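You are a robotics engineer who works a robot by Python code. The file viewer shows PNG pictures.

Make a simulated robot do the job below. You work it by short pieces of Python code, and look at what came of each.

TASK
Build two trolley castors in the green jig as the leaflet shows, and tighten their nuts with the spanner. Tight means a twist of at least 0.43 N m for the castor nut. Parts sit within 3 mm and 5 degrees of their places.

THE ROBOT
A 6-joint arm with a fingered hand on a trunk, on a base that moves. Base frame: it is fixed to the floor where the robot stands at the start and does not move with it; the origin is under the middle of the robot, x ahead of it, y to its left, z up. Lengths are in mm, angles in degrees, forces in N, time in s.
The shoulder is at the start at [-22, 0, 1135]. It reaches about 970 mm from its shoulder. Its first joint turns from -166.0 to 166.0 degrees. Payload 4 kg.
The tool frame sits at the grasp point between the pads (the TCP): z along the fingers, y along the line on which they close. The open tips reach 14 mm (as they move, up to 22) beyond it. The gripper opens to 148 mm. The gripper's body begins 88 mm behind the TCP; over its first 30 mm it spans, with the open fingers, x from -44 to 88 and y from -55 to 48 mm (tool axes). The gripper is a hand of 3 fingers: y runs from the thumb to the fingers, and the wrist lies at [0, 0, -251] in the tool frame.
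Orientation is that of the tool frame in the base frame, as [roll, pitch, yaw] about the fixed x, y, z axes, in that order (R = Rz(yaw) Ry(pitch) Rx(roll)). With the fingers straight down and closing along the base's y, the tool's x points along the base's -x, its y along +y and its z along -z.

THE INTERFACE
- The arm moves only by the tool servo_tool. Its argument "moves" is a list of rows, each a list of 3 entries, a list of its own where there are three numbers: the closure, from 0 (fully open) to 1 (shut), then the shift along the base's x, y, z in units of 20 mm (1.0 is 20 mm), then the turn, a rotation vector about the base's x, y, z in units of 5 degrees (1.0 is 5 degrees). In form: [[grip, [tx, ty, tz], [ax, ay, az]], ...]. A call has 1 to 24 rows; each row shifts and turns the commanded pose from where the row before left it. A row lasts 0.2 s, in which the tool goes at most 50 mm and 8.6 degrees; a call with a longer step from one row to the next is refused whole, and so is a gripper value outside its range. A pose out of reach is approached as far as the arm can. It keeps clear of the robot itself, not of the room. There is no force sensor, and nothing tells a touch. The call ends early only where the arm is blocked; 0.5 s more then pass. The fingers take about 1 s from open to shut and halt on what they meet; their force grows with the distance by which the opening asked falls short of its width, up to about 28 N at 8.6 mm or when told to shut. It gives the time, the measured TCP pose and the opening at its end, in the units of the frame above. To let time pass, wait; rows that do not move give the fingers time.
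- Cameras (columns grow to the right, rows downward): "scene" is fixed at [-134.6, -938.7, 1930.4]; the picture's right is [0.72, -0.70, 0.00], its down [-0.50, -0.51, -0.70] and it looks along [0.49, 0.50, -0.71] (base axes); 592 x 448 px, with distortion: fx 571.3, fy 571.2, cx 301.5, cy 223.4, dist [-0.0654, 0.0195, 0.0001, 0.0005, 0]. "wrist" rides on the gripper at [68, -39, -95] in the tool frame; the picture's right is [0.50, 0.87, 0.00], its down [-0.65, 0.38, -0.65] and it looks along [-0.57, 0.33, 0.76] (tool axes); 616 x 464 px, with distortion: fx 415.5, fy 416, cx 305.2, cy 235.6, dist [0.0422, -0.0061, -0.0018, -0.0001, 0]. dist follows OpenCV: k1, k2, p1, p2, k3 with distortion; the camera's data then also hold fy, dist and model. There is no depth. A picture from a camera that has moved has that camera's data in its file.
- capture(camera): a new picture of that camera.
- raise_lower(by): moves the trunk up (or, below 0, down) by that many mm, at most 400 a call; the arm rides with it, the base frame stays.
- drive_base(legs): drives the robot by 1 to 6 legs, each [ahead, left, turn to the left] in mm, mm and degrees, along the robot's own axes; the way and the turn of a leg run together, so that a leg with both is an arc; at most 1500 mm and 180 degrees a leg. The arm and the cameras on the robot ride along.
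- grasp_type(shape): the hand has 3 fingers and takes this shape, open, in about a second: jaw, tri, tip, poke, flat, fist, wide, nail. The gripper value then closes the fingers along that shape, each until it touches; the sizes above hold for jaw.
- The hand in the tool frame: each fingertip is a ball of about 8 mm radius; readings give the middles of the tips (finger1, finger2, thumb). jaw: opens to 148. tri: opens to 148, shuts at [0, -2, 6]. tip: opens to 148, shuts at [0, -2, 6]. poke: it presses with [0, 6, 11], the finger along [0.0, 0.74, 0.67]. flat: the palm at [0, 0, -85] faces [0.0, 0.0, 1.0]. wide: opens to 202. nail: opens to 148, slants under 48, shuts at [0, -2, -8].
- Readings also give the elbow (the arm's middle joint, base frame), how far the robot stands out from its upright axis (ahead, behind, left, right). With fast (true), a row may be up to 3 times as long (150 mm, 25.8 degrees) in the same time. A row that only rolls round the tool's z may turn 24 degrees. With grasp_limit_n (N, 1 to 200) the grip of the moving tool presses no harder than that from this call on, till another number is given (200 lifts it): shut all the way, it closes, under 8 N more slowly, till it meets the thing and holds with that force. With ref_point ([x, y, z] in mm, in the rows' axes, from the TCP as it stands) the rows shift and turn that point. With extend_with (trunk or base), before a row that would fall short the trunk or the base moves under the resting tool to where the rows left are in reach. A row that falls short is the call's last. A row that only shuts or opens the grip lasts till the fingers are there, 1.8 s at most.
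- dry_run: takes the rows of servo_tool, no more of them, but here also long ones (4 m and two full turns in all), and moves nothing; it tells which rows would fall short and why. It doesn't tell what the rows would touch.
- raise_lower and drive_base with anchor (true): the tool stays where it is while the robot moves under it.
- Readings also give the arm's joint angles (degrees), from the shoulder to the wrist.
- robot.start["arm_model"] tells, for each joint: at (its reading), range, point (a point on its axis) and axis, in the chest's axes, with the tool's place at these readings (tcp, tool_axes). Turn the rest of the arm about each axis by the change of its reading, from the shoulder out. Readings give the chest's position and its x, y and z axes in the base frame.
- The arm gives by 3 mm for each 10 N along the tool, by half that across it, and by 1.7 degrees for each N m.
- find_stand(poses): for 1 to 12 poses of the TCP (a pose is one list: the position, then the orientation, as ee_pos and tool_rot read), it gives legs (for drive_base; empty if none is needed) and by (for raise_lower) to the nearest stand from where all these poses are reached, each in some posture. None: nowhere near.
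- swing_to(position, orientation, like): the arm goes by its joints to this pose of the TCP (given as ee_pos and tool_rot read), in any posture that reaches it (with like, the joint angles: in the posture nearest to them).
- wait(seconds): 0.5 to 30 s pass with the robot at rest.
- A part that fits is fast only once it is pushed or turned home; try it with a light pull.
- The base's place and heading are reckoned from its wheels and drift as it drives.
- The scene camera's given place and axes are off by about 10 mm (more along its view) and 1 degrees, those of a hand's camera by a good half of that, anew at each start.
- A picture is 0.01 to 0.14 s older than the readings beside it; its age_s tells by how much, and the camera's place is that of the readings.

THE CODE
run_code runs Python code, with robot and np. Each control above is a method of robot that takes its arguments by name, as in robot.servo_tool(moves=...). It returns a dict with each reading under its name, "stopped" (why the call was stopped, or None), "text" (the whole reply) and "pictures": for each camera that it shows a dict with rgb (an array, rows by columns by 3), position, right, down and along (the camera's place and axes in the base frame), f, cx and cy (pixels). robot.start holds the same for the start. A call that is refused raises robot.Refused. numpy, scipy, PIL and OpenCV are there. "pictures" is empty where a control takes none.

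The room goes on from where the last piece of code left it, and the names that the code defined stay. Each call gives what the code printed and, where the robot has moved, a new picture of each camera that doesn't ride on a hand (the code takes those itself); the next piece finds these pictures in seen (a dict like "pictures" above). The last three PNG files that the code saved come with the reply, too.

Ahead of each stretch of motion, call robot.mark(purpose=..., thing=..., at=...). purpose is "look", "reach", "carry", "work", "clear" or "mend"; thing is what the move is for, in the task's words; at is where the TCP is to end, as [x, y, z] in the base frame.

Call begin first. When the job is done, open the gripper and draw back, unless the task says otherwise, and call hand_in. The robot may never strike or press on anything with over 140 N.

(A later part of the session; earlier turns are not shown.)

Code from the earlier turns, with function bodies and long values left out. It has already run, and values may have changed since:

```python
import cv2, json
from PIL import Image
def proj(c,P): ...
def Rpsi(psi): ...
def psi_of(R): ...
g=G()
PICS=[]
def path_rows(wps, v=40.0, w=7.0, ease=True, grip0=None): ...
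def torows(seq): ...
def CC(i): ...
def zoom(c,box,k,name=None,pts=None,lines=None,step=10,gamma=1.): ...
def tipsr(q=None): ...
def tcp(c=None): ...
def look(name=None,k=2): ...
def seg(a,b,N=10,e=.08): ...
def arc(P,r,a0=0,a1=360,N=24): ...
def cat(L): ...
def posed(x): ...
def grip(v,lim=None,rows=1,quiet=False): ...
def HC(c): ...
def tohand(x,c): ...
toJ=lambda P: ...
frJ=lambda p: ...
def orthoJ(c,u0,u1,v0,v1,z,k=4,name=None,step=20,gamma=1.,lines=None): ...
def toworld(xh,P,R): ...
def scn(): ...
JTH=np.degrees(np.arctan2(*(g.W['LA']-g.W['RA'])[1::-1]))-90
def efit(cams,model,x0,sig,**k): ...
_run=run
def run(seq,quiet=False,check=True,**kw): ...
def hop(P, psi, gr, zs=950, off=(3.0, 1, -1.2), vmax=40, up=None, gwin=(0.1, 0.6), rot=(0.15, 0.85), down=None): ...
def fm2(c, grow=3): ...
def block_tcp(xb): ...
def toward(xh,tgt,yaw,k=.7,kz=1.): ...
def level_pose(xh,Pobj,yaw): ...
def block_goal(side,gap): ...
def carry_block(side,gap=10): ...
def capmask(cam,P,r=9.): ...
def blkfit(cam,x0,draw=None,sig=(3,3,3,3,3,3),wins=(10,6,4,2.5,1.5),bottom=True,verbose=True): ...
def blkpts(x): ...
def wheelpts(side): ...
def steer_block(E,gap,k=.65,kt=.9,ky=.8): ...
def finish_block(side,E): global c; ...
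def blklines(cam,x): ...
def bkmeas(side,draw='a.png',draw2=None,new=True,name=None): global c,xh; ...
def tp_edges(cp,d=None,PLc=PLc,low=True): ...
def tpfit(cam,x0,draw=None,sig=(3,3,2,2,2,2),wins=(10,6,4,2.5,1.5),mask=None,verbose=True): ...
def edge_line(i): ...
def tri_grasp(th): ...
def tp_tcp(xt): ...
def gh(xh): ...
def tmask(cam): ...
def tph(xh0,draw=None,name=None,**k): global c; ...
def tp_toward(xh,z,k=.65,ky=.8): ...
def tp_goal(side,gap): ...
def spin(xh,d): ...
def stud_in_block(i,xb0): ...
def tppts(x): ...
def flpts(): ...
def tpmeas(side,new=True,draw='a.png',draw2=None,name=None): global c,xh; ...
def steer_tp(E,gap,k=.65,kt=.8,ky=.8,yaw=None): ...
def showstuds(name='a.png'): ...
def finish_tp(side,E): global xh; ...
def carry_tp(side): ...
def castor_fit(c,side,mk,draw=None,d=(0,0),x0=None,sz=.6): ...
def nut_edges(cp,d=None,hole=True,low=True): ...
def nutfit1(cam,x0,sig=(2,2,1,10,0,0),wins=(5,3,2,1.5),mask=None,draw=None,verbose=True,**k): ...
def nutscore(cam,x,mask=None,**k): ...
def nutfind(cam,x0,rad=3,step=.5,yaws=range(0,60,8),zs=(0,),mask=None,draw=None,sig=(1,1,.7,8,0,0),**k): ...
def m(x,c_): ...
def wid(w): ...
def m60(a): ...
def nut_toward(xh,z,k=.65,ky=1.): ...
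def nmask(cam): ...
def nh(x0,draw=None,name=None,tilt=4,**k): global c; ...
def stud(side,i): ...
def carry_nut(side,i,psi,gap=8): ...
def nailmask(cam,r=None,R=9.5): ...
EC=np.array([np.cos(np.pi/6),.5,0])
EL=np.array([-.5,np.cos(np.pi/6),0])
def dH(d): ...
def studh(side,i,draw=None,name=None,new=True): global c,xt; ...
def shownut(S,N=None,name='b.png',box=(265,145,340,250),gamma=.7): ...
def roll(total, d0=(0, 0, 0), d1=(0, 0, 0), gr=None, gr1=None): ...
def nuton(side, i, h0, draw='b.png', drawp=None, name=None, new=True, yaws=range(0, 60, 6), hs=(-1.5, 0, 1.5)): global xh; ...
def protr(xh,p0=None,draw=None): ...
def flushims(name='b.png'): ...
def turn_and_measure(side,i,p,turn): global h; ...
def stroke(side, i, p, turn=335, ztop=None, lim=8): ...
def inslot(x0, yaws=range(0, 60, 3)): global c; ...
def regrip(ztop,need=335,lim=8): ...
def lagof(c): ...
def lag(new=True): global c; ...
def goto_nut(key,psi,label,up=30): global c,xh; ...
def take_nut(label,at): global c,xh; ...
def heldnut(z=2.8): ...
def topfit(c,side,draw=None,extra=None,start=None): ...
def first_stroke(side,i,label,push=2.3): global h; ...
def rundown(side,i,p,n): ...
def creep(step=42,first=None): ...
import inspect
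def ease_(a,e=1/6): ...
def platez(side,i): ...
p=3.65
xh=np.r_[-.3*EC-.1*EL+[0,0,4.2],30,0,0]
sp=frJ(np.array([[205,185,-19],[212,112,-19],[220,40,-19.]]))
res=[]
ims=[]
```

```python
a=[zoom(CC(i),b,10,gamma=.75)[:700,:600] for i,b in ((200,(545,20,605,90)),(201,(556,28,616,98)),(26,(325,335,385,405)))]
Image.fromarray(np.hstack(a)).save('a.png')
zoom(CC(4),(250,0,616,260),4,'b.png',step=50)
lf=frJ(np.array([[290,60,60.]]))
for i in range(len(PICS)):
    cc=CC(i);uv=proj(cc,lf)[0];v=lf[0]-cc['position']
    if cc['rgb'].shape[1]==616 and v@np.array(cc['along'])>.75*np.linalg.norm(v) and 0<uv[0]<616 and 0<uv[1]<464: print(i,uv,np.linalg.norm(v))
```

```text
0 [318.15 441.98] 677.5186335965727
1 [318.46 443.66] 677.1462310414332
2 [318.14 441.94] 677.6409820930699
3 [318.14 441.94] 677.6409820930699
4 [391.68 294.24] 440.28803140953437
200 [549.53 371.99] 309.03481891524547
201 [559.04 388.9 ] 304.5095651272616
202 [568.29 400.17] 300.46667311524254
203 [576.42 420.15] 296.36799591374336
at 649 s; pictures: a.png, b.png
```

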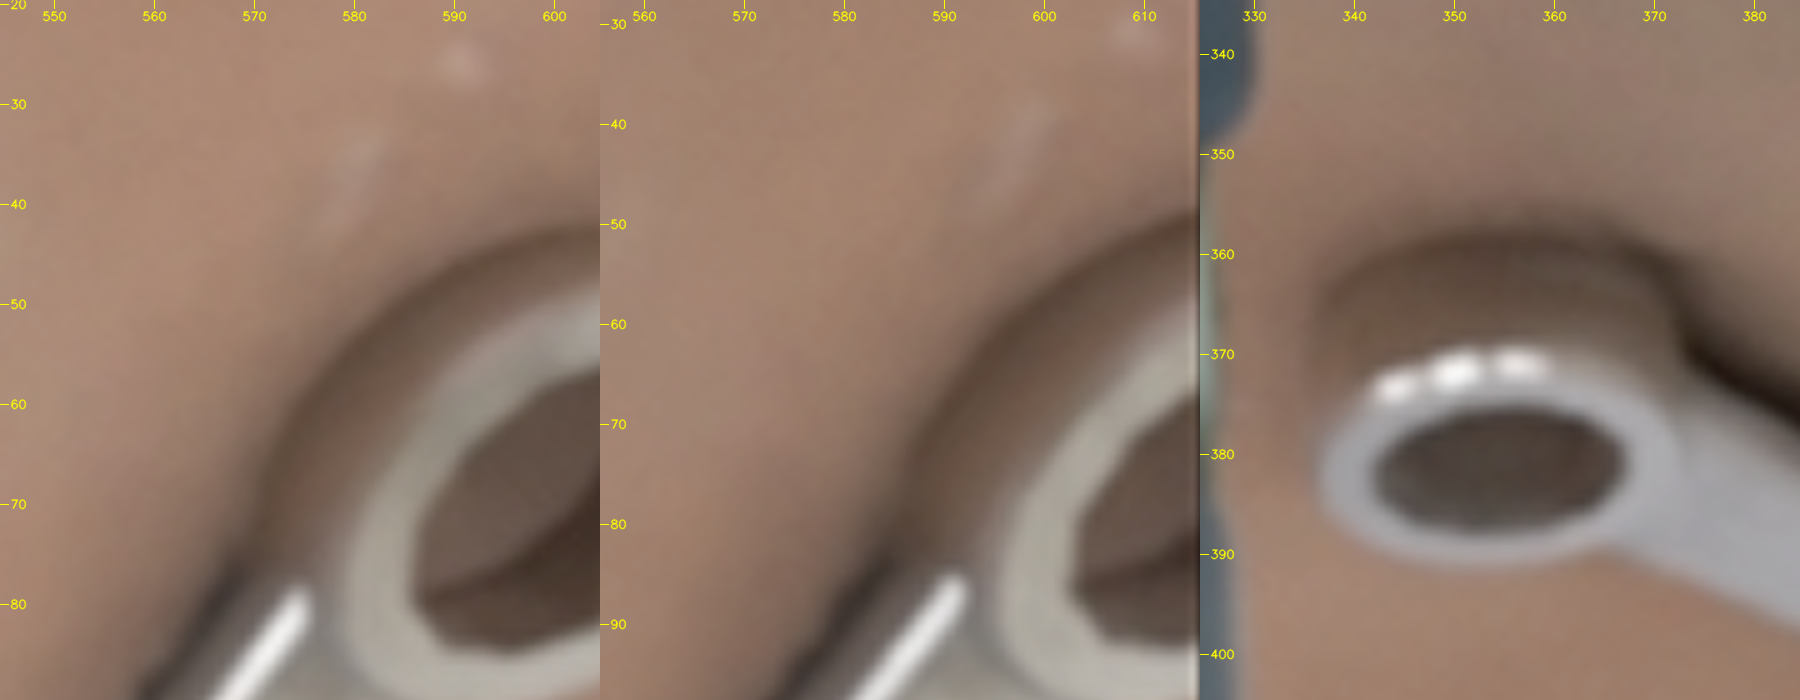

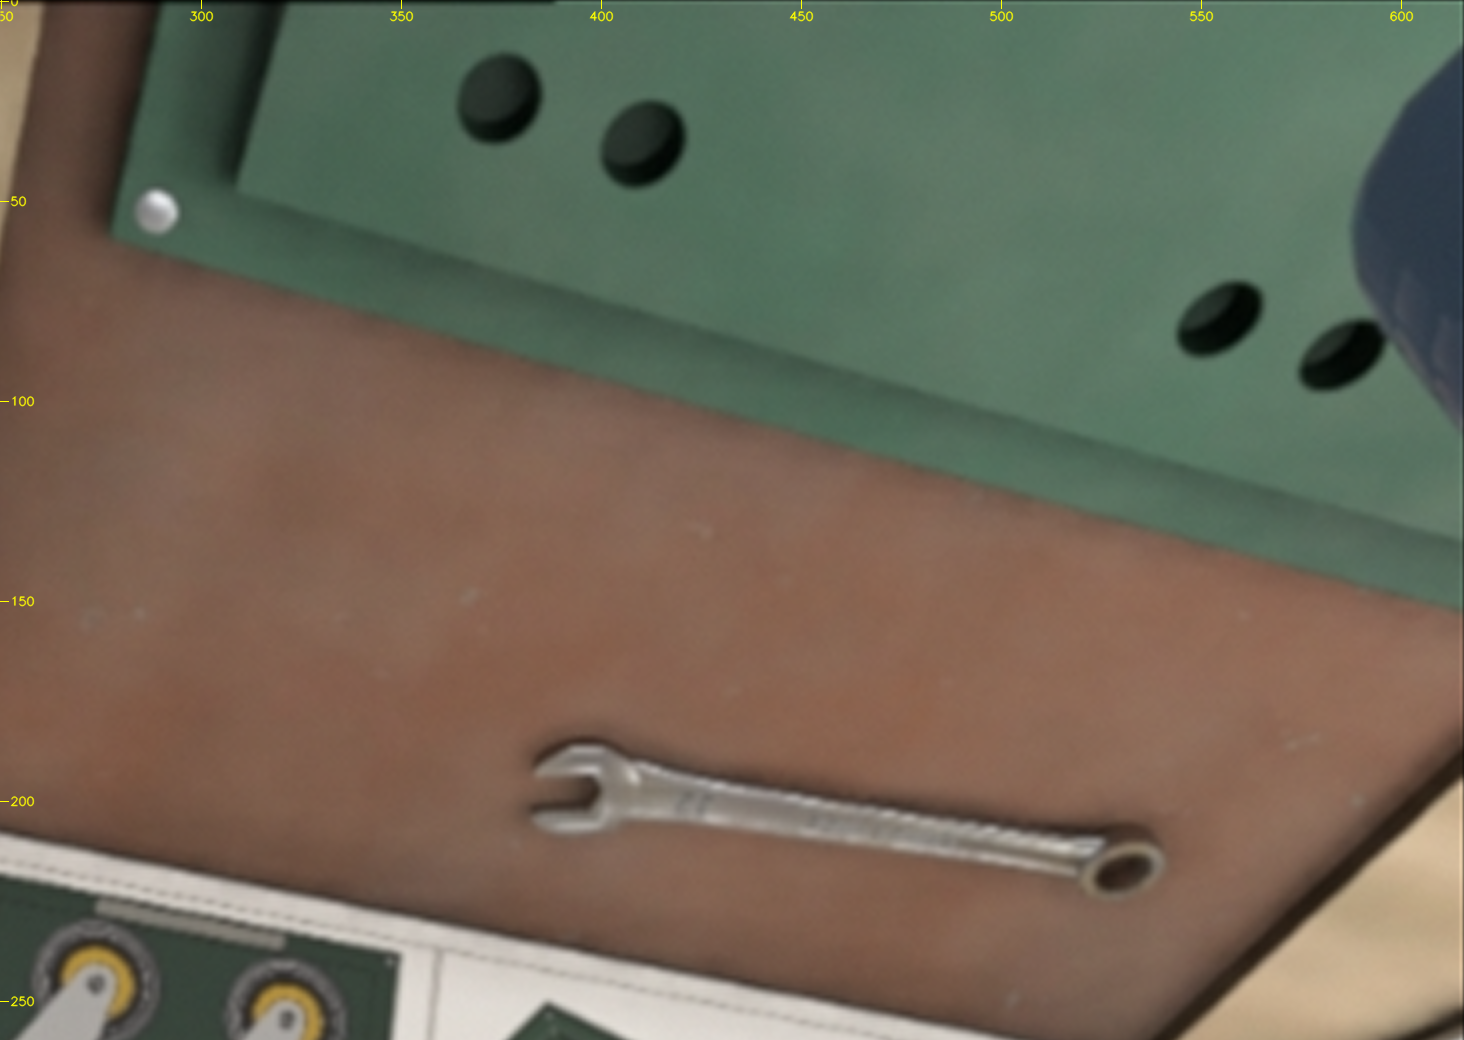

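```python
cc=CC(4);im=zoom(cc,(150,190,616,464),3.4,step=50);Image.fromarray(im[::-1,::-1]).save('a.png')
s=scn();zoom(s,(345,80,500,270),7,'b.png',step=50)
ims=[orthoJ(CC(i),192,226,170,208,z,k=16,gamma=.7,step=5) for i,z in ((200,-10),(201,-10),(26,-10))]
Image.fromarray(np.hstack(ims)).save('c.png')
```

```text
at 649 s; pictures: a.png, b.png, c.png
```

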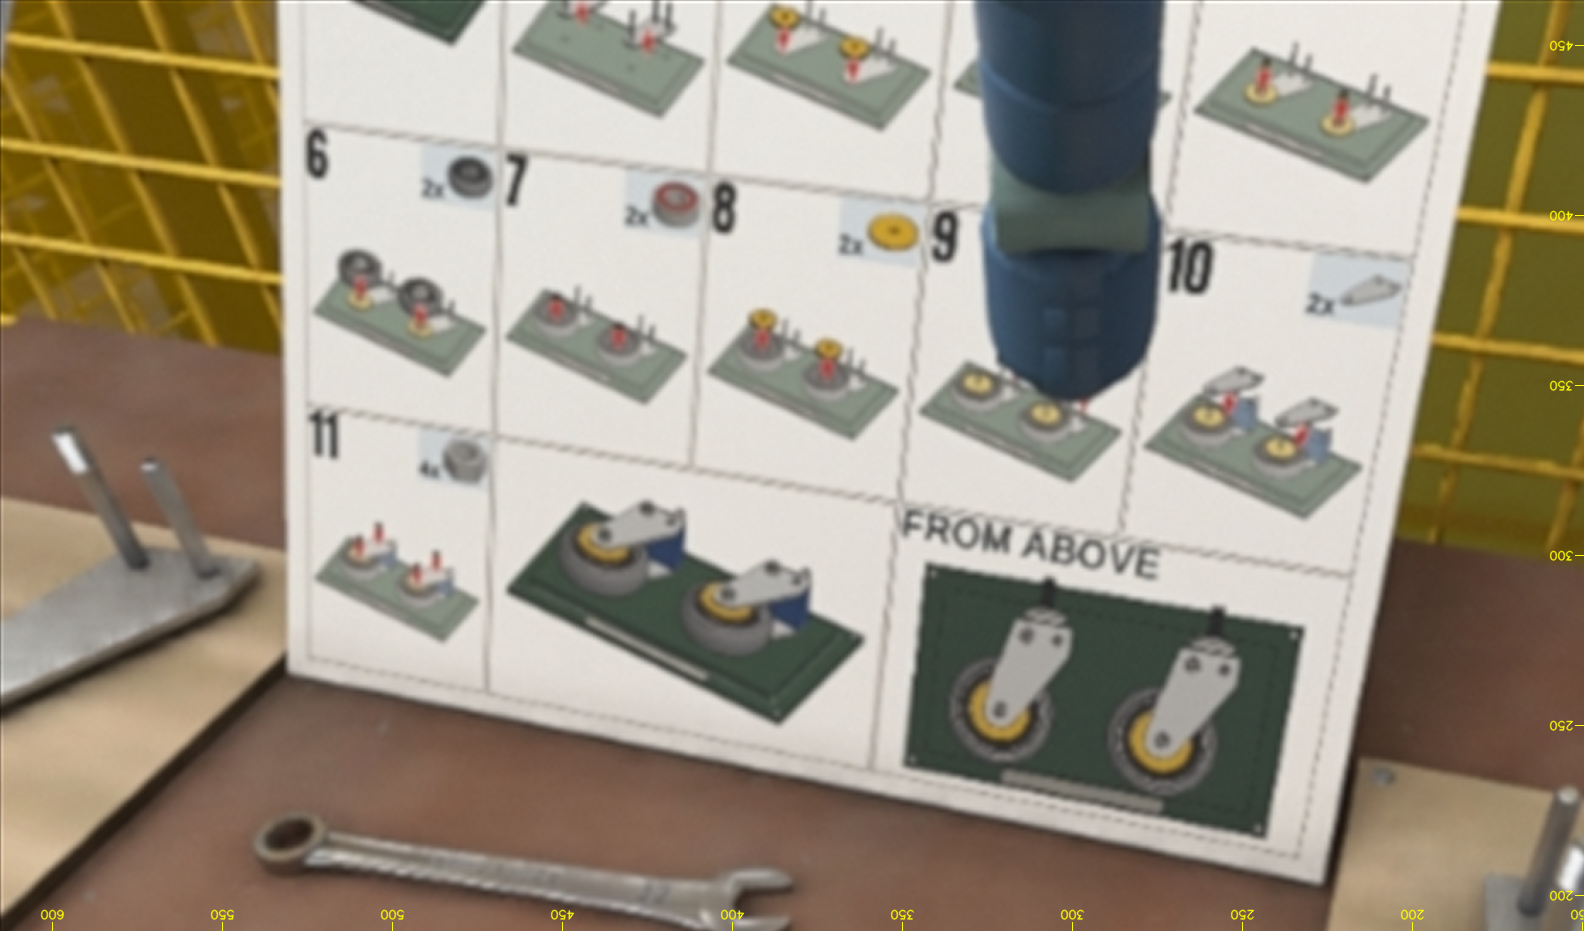

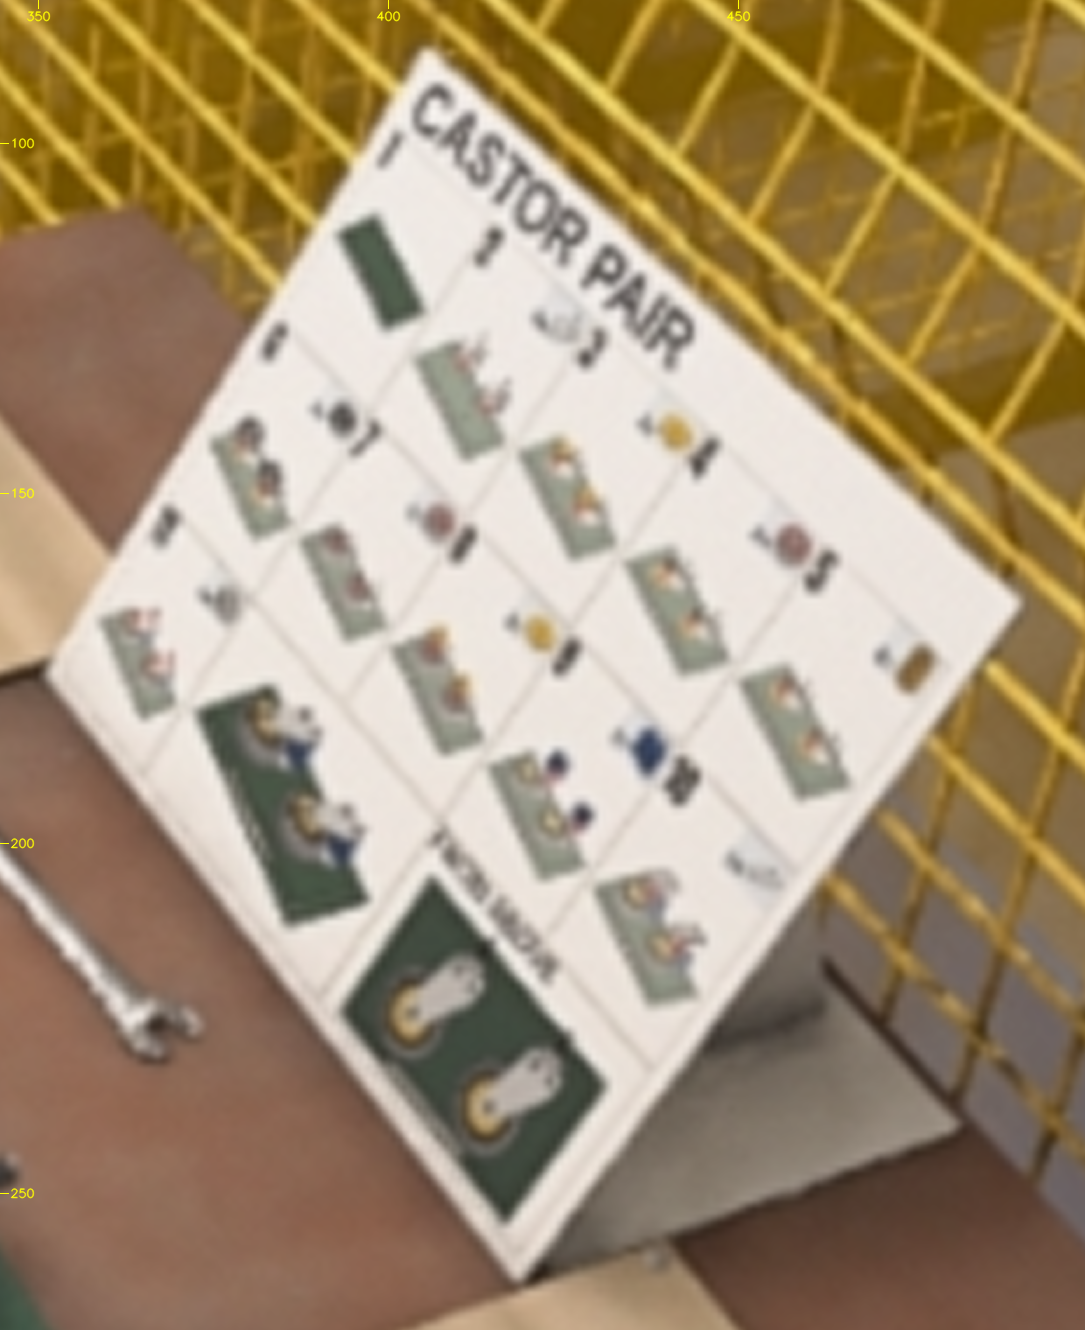

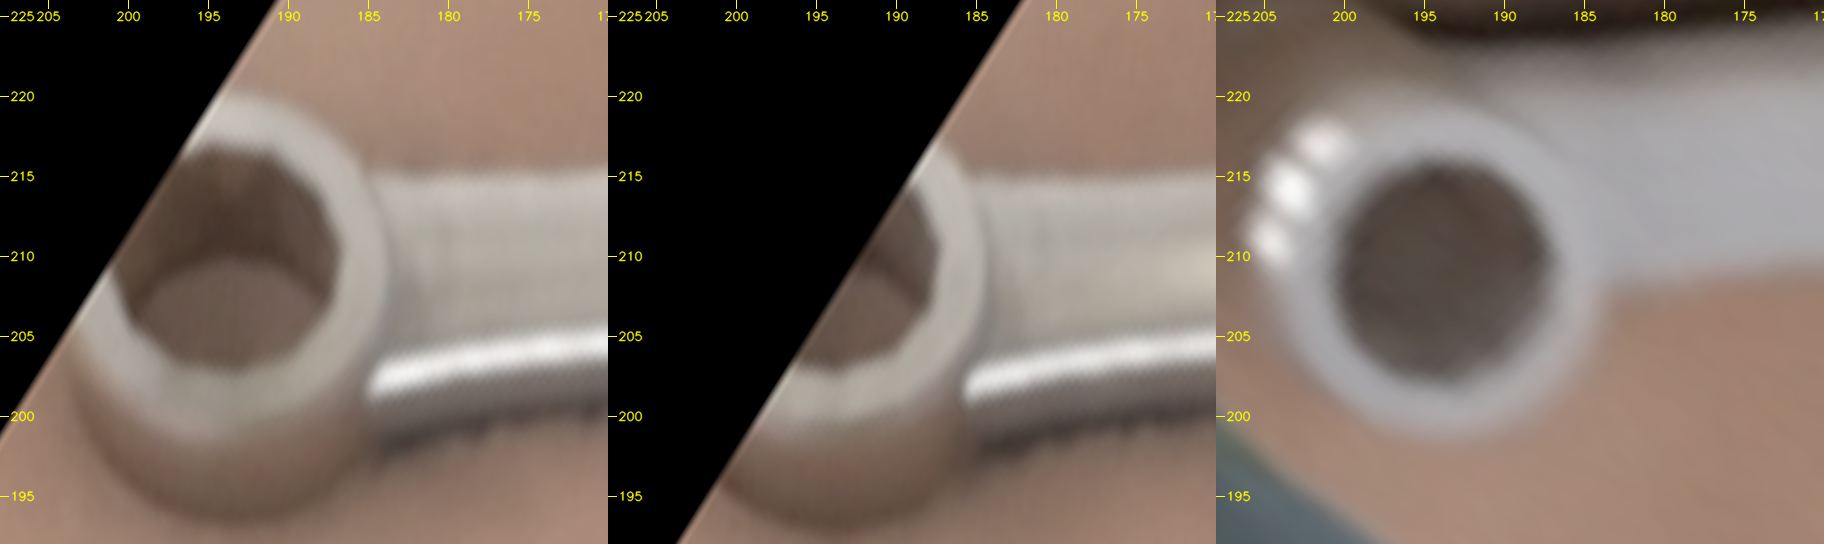

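```python
regrip(xh[2]+.7,need=170); w0=g.last['width']
run(roll(-75),quiet=True);lag();flushims()
```

```text
pic 292 tcp [ 495.65 -240.22  921.89] off [ 1.06  0.   -2.17] rot [-0.01 -0.02 -0.42] tips [11.07 11.64 12.  ] [-8.7 -9.1 -9.2]
lag 0 (109.2) width 10.2 j7 59.5
at 654 s; pictures: scene, b.png
```

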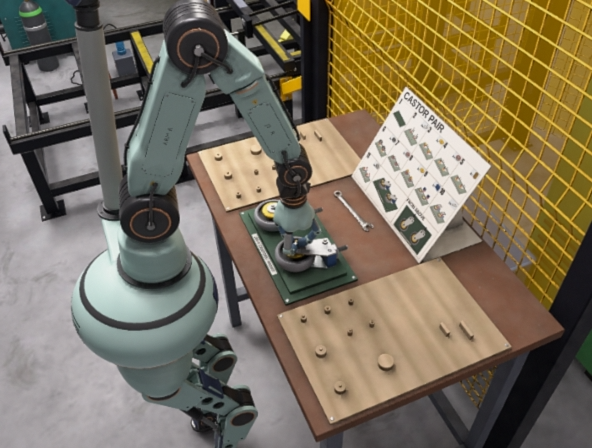

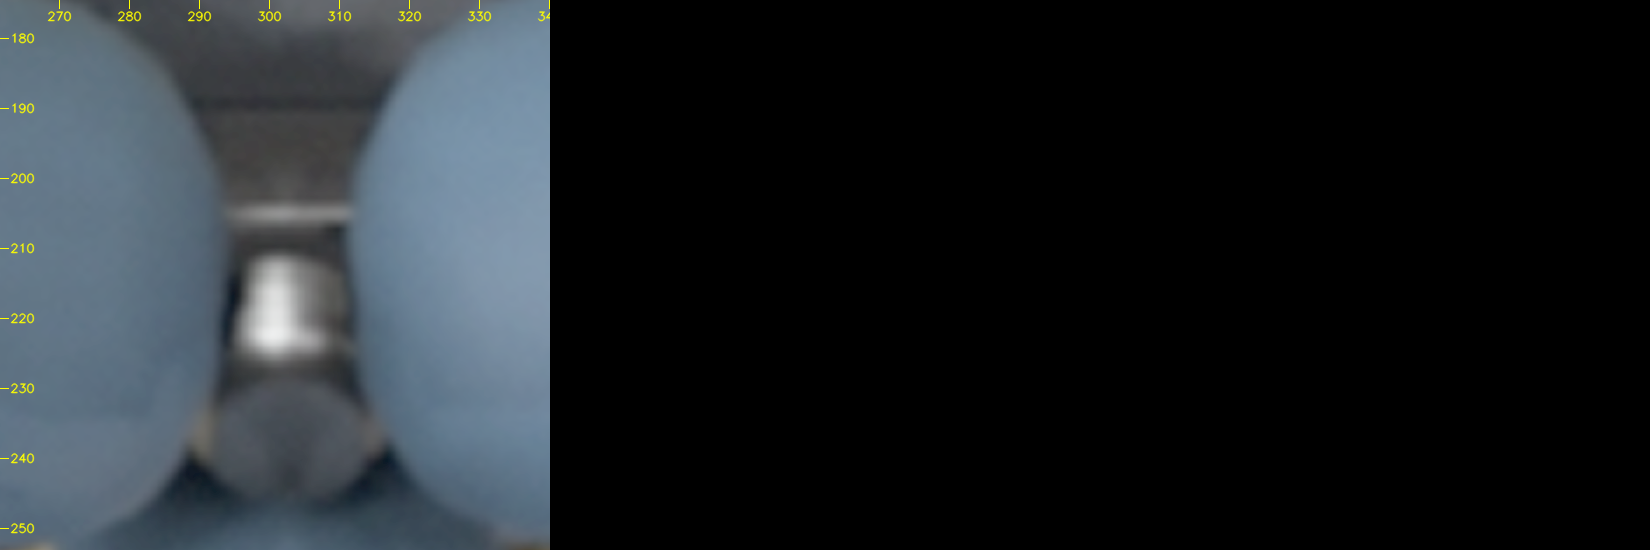

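```python
run(roll(-36),quiet=True);lag();flushims()
```

```text
pic 293 tcp [ 494.72 -238.75  922.65] off [ 0.13  1.47 -1.41] rot [-0.05 -0.11 -0.32] tips [13.11 12.91 12.6 ] [-8.7 -9.2 -9.3]
lag 16 (29.2) width 11.0 j7 95.4
at 655 s; pictures: scene, b.png
```

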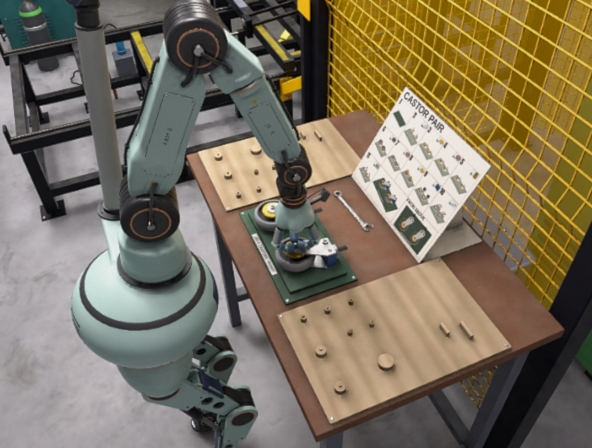

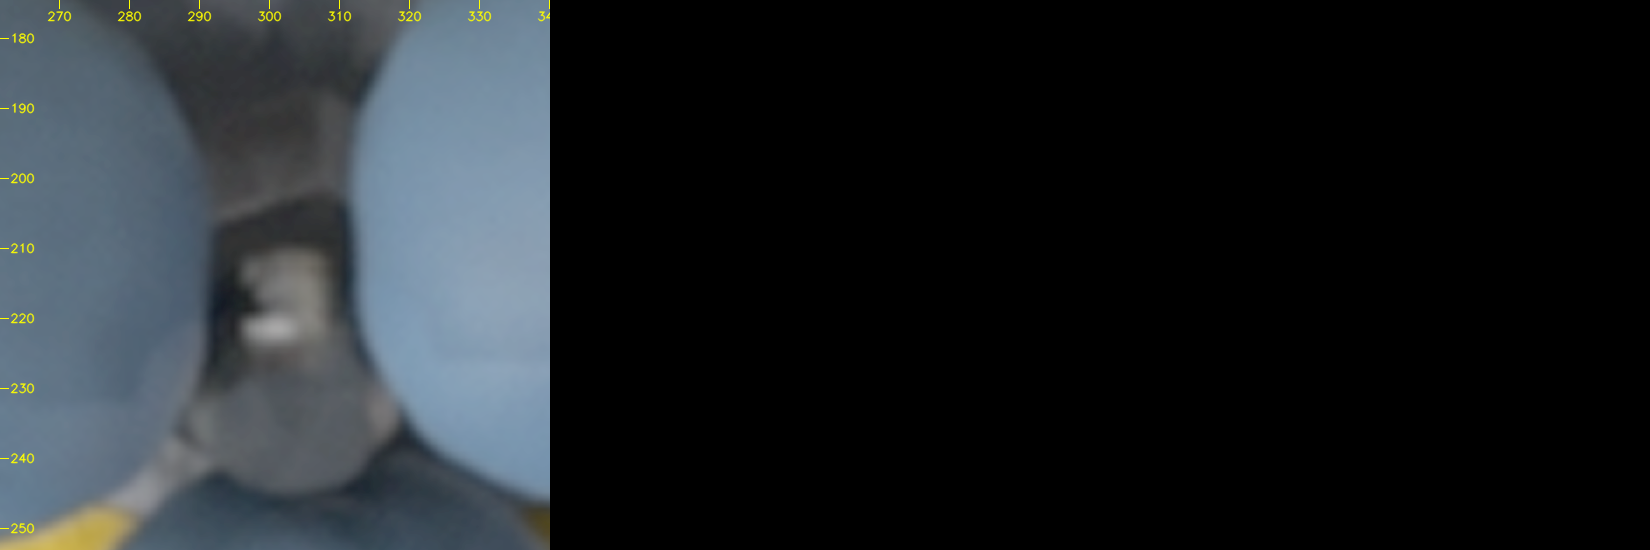

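```python
robot.mark(purpose='clear',thing='nut on the right castor\'s axle',at=[float(v) for v in g.P])
grip(wid(26),quiet=True);h=nuton('R',0,0,'a.png');p=protr(xh,5,True);flushims();print(psi_of(g.R))
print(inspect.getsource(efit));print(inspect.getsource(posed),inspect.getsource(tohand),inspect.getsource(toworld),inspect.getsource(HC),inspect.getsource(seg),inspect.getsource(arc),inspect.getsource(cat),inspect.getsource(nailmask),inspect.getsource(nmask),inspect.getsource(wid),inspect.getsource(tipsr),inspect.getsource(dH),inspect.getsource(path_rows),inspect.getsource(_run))
```

```text
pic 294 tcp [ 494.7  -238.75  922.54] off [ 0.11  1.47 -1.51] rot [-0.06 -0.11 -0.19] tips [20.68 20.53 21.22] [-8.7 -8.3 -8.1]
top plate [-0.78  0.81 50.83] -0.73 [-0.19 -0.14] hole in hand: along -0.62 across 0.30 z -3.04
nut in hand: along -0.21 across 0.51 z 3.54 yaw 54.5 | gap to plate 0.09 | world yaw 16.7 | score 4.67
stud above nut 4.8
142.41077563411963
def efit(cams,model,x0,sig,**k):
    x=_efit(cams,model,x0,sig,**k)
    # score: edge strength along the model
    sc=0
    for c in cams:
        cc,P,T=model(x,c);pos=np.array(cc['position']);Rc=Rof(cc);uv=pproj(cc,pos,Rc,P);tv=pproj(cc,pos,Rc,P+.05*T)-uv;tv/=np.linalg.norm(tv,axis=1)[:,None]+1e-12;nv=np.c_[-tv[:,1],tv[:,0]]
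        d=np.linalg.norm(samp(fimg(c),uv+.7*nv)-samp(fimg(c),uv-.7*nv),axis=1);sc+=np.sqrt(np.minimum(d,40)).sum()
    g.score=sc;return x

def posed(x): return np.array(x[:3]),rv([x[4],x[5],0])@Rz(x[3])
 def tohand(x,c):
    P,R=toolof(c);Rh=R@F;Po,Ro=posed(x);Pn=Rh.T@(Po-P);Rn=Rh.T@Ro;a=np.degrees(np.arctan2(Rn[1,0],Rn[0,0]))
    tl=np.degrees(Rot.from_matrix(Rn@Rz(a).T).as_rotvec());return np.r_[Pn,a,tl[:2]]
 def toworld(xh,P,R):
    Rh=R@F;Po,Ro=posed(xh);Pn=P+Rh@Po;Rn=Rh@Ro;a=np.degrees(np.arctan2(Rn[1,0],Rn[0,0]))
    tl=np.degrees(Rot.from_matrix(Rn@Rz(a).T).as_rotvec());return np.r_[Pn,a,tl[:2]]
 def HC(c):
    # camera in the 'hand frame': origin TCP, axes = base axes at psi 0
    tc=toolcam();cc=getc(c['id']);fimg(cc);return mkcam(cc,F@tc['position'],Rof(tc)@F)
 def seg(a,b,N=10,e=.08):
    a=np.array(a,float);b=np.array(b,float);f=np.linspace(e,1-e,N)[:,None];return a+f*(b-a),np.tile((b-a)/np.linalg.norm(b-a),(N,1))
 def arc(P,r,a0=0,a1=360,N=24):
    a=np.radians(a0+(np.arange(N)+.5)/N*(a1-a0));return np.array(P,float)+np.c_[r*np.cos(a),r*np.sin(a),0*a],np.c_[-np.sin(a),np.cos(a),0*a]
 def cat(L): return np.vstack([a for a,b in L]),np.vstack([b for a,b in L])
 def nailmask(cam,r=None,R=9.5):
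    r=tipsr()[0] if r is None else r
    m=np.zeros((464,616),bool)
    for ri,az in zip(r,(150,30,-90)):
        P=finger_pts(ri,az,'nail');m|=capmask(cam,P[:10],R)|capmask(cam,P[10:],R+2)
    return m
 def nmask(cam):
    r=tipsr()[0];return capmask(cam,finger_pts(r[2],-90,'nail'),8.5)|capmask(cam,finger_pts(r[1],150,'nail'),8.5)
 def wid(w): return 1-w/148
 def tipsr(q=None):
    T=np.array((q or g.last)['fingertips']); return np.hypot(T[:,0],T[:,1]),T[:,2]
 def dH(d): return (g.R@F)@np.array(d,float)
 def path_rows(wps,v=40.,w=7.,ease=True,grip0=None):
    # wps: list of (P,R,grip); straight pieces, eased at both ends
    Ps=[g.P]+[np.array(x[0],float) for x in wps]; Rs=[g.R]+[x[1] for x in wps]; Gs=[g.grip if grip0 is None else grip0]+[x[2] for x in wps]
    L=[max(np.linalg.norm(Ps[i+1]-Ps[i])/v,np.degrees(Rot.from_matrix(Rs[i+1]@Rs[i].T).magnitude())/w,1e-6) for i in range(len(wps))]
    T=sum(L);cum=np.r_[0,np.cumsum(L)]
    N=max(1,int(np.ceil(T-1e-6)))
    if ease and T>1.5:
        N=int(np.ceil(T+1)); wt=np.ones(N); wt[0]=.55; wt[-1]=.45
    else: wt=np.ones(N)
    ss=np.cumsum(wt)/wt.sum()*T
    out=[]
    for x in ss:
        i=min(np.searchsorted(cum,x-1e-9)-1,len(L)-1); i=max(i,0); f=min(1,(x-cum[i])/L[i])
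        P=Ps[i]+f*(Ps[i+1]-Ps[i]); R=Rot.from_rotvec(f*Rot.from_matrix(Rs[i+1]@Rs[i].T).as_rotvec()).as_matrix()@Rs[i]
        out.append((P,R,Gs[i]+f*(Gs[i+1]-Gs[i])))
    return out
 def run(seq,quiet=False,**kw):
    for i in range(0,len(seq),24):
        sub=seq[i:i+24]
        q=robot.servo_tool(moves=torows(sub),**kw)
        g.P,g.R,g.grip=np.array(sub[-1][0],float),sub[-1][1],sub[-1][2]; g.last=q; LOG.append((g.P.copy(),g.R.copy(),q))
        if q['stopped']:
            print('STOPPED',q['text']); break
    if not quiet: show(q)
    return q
at 656 s; pictures: scene, a.png, b.png
```

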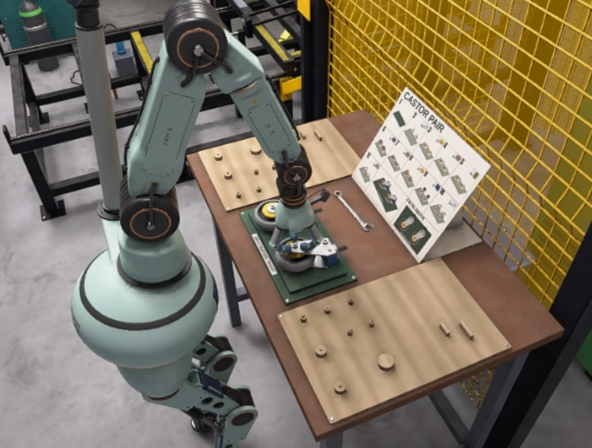

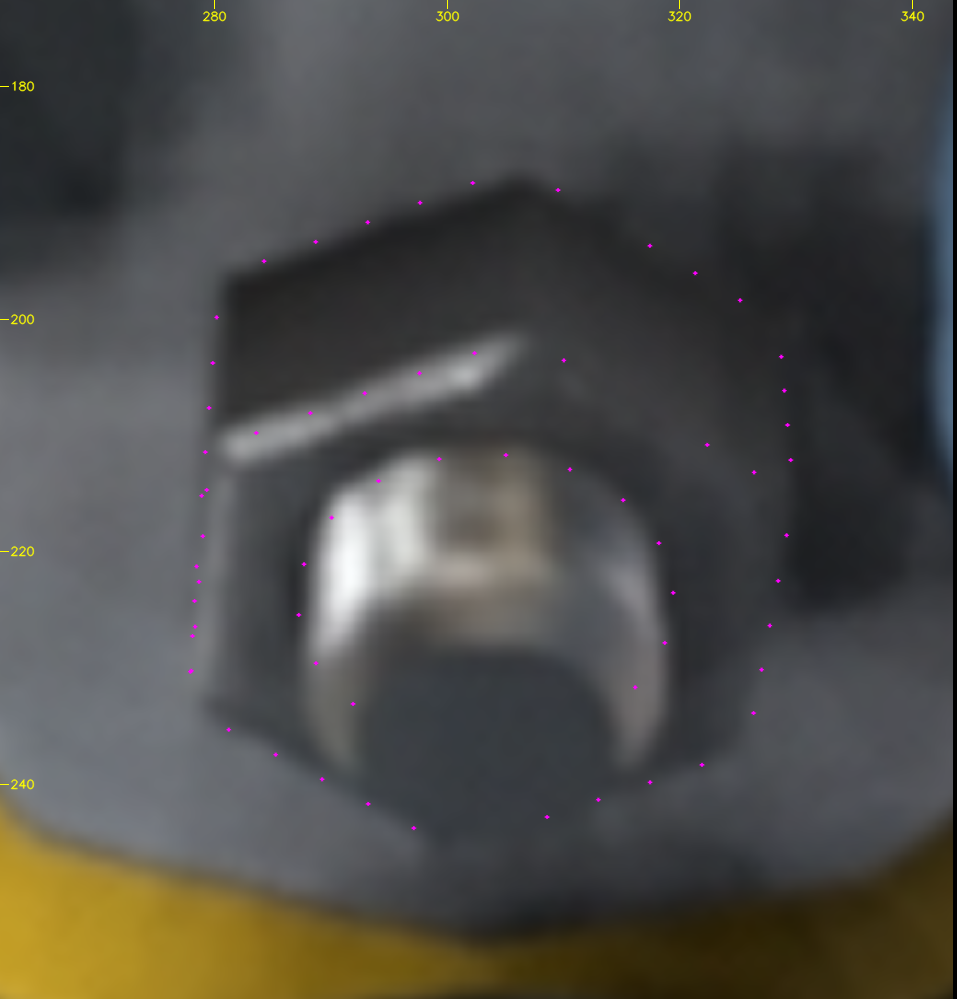

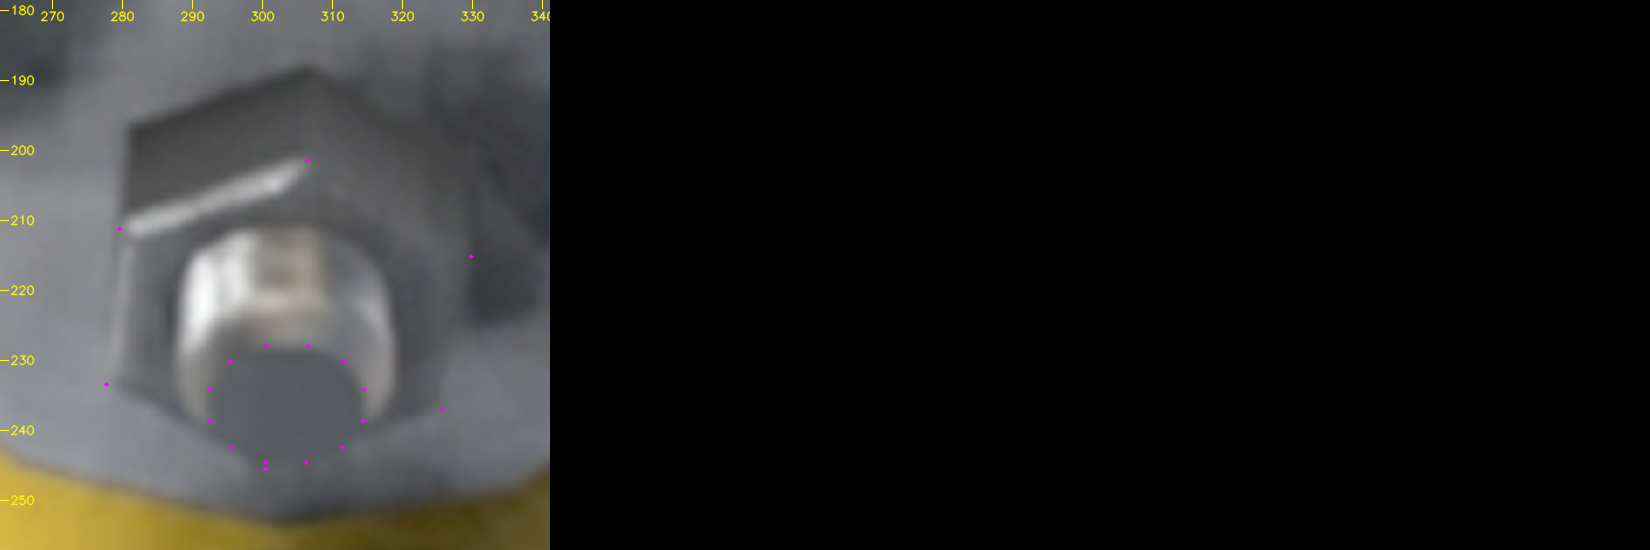

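```python
g.nyaw[('R',0)]=16.2
a=orthoJ(CC(4),110,330,0,240,-19,k=3,gamma=.8);b=orthoJ(CC(241),110,330,0,240,-19,k=3,gamma=.8)
Image.fromarray(np.hstack([a,b])).save('a.png')
psi=-84.4+JTH;Pg=frJ([218.8,129,-18]);print(Pg,psi)
print(robot.dry_run(moves=torows([(g.P+[0,0,30],g.R,g.grip),(Pg+[0,0,90],Rpsi(psi),g.grip),(Pg,Rpsi(psi),g.grip)]))['text'])
```

```text
[ 746.51 -199.95  850.67] -105.81054733239749
every row is in reach
fingertips at the last pose, as now bent (base frame): [[761.0, -185.0, 857.0], [751.0, -219.0, 857.0], [726.0, -194.0, 857.0]]
at 656 s; pictures: scene, a.png
```

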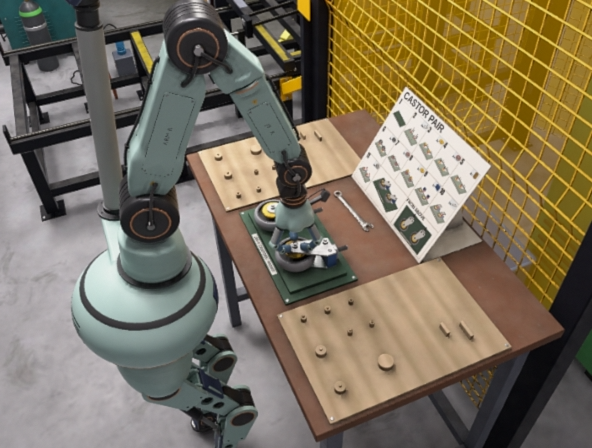

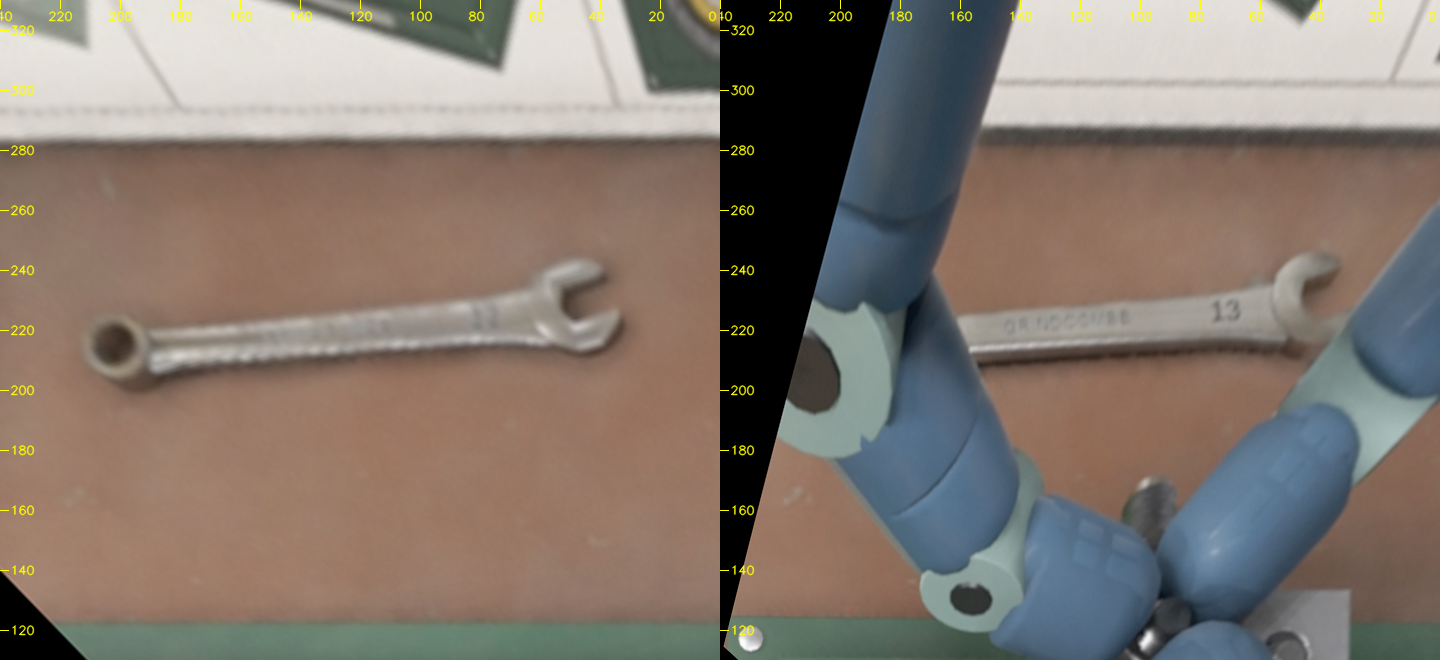

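```python
robot.mark(purpose='reach',thing='spanner',at=[float(v) for v in Pg])
run(hop(Pg+[0,0,26],psi,wid(42),zs=950,up=22,off=(1,.5,-1.8),gwin=(.1,.6),down=25),grasp_limit_n=10)
c=look('a.png');orthoJ(c,180,260,20,210,-13,k=8,name='b.png',gamma=.8,step=10);print(toJ(tcp()[0]))
```

```text
t 663.5 pos [743.3, -199.5, 876.6] psi -106.4 err [-2.21  0.95 -1.87] [ 0.12  0.07 -0.59] w 40.5 stop None q [-9.1, 37.1, 0.0, 98.4, -1.6, 37.7, 5.2]
pic 295 tcp [ 745.03 -199.66  876.3 ] off [-0.48  0.78 -2.17] rot [ 0.19  0.15 -0.49] tips [29.36 29.35 28.2 ] [-7.8 -7.4 -8.2]
[217.32 128.72   7.63]
at 663 s; pictures: scene, a.png, b.png
```

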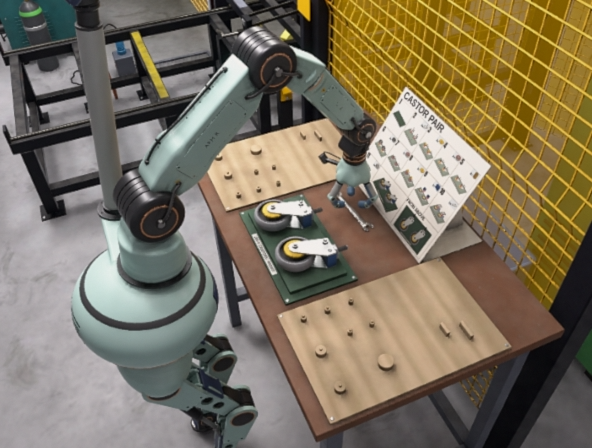

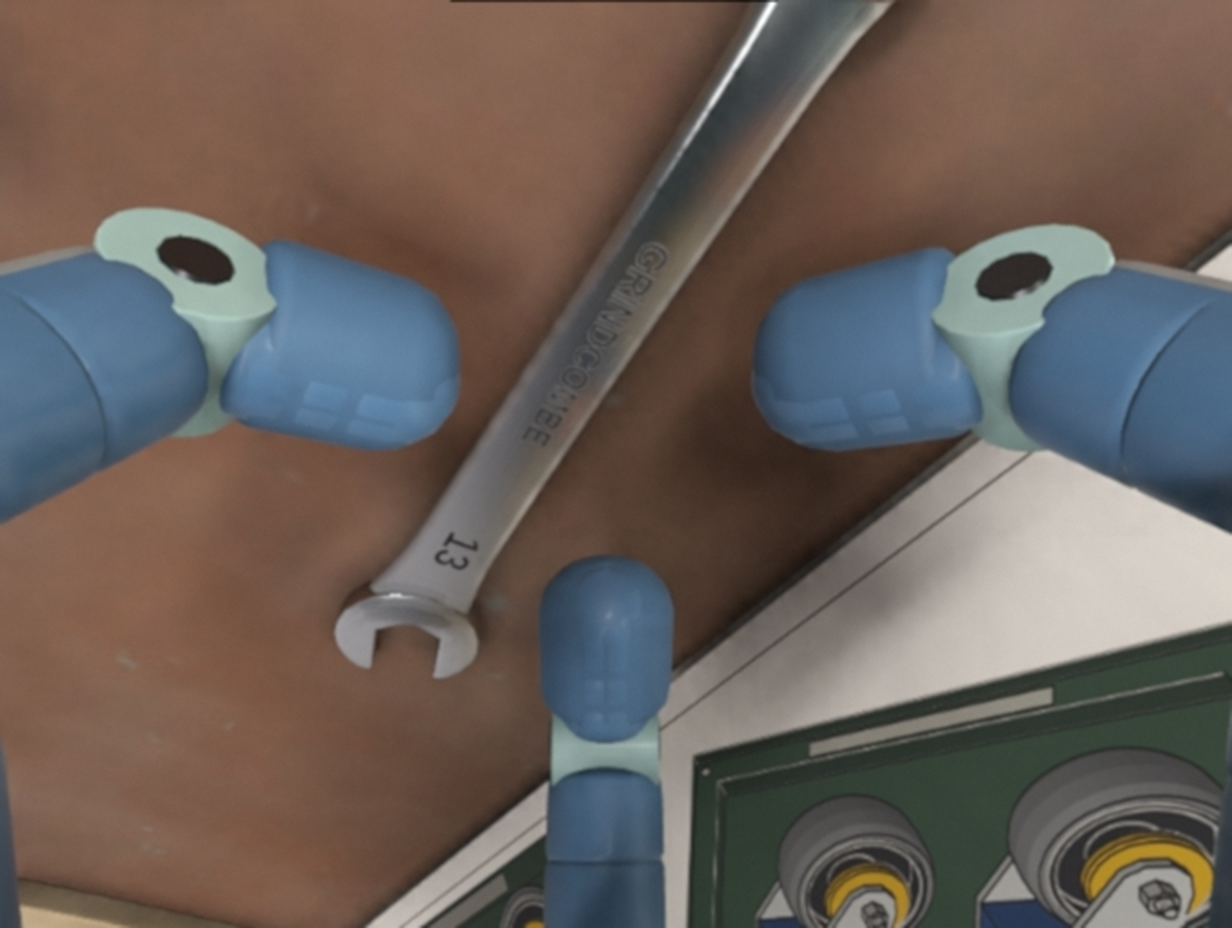

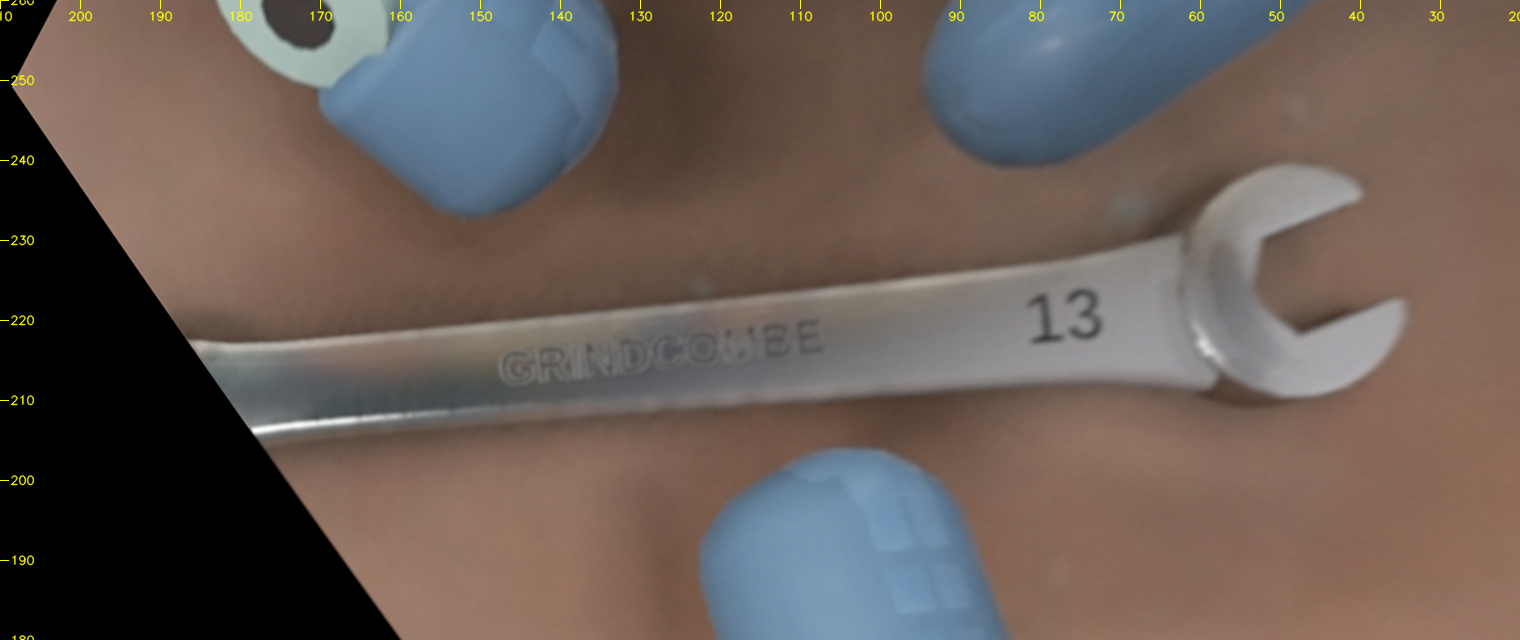

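```python
def rayJ(i,u,v,z):
    p=toJ(CC(i)['position']);d=np.array([u,v,z])-p;return p,d/np.linalg.norm(d)
def triJ(L):
    A=0;b=0
    for p,d in L: M=np.eye(3)-np.outer(d,d);A=A+M;b=b+M@p
    X=np.linalg.solve(A,b);return X,[round(float(np.linalg.norm(np.cross(X-p,d))),2) for p,d in L]
print('far tip',triJ([rayJ(295,235.7,39.8,-13),rayJ(203,239,37.3,-16),rayJ(26,234.4,32,-16),rayJ(241,238.3,36.3,-16)]))
print('near tip',triJ([rayJ(295,222.4,34.7,-13),rayJ(203,225.3,31.2,-16),rayJ(26,219,25.6,-16)]))
print('13',triJ([rayJ(295,220.7,76.8,-13),rayJ(203,223.9,73.8,-16),rayJ(26,218.6,69.3,-16),rayJ(241,222.6,73.6,-16),rayJ(200,223.6,74.2,-16)]))
print('G',triJ([rayJ(295,214,147.3,-13),rayJ(26,210.7,142,-16),rayJ(241,217,146.2,-16)]))
a=orthoJ(c,206,246,28,70,-11,k=20,gamma=.8,step=5);b=orthoJ(CC(203),206,246,28,70,-11,k=20,gamma=.8,step=5)
Image.fromarray(np.hstack([a,b])).save('a.png');zoom(c,(160,280,250,345),16,'b.png',gamma=.8);print(toJ(c['position']))
```

```text
far tip (array([236.3 ,  38.36, -13.95]), [0.11, 0.71, 0.41, 0.71])
near tip (array([222.23,  34.04, -12.99]), [0.49, 0.31, 0.25])
13 (array([221.11,  75.21, -13.84]), [0.54, 0.4, 0.4, 0.97, 0.49])
G (array([213.8 , 147.  , -13.21]), [0.35, 0.17, 0.3])
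[177.07 184.86  96.24]
at 663 s; pictures: a.png, b.png
```

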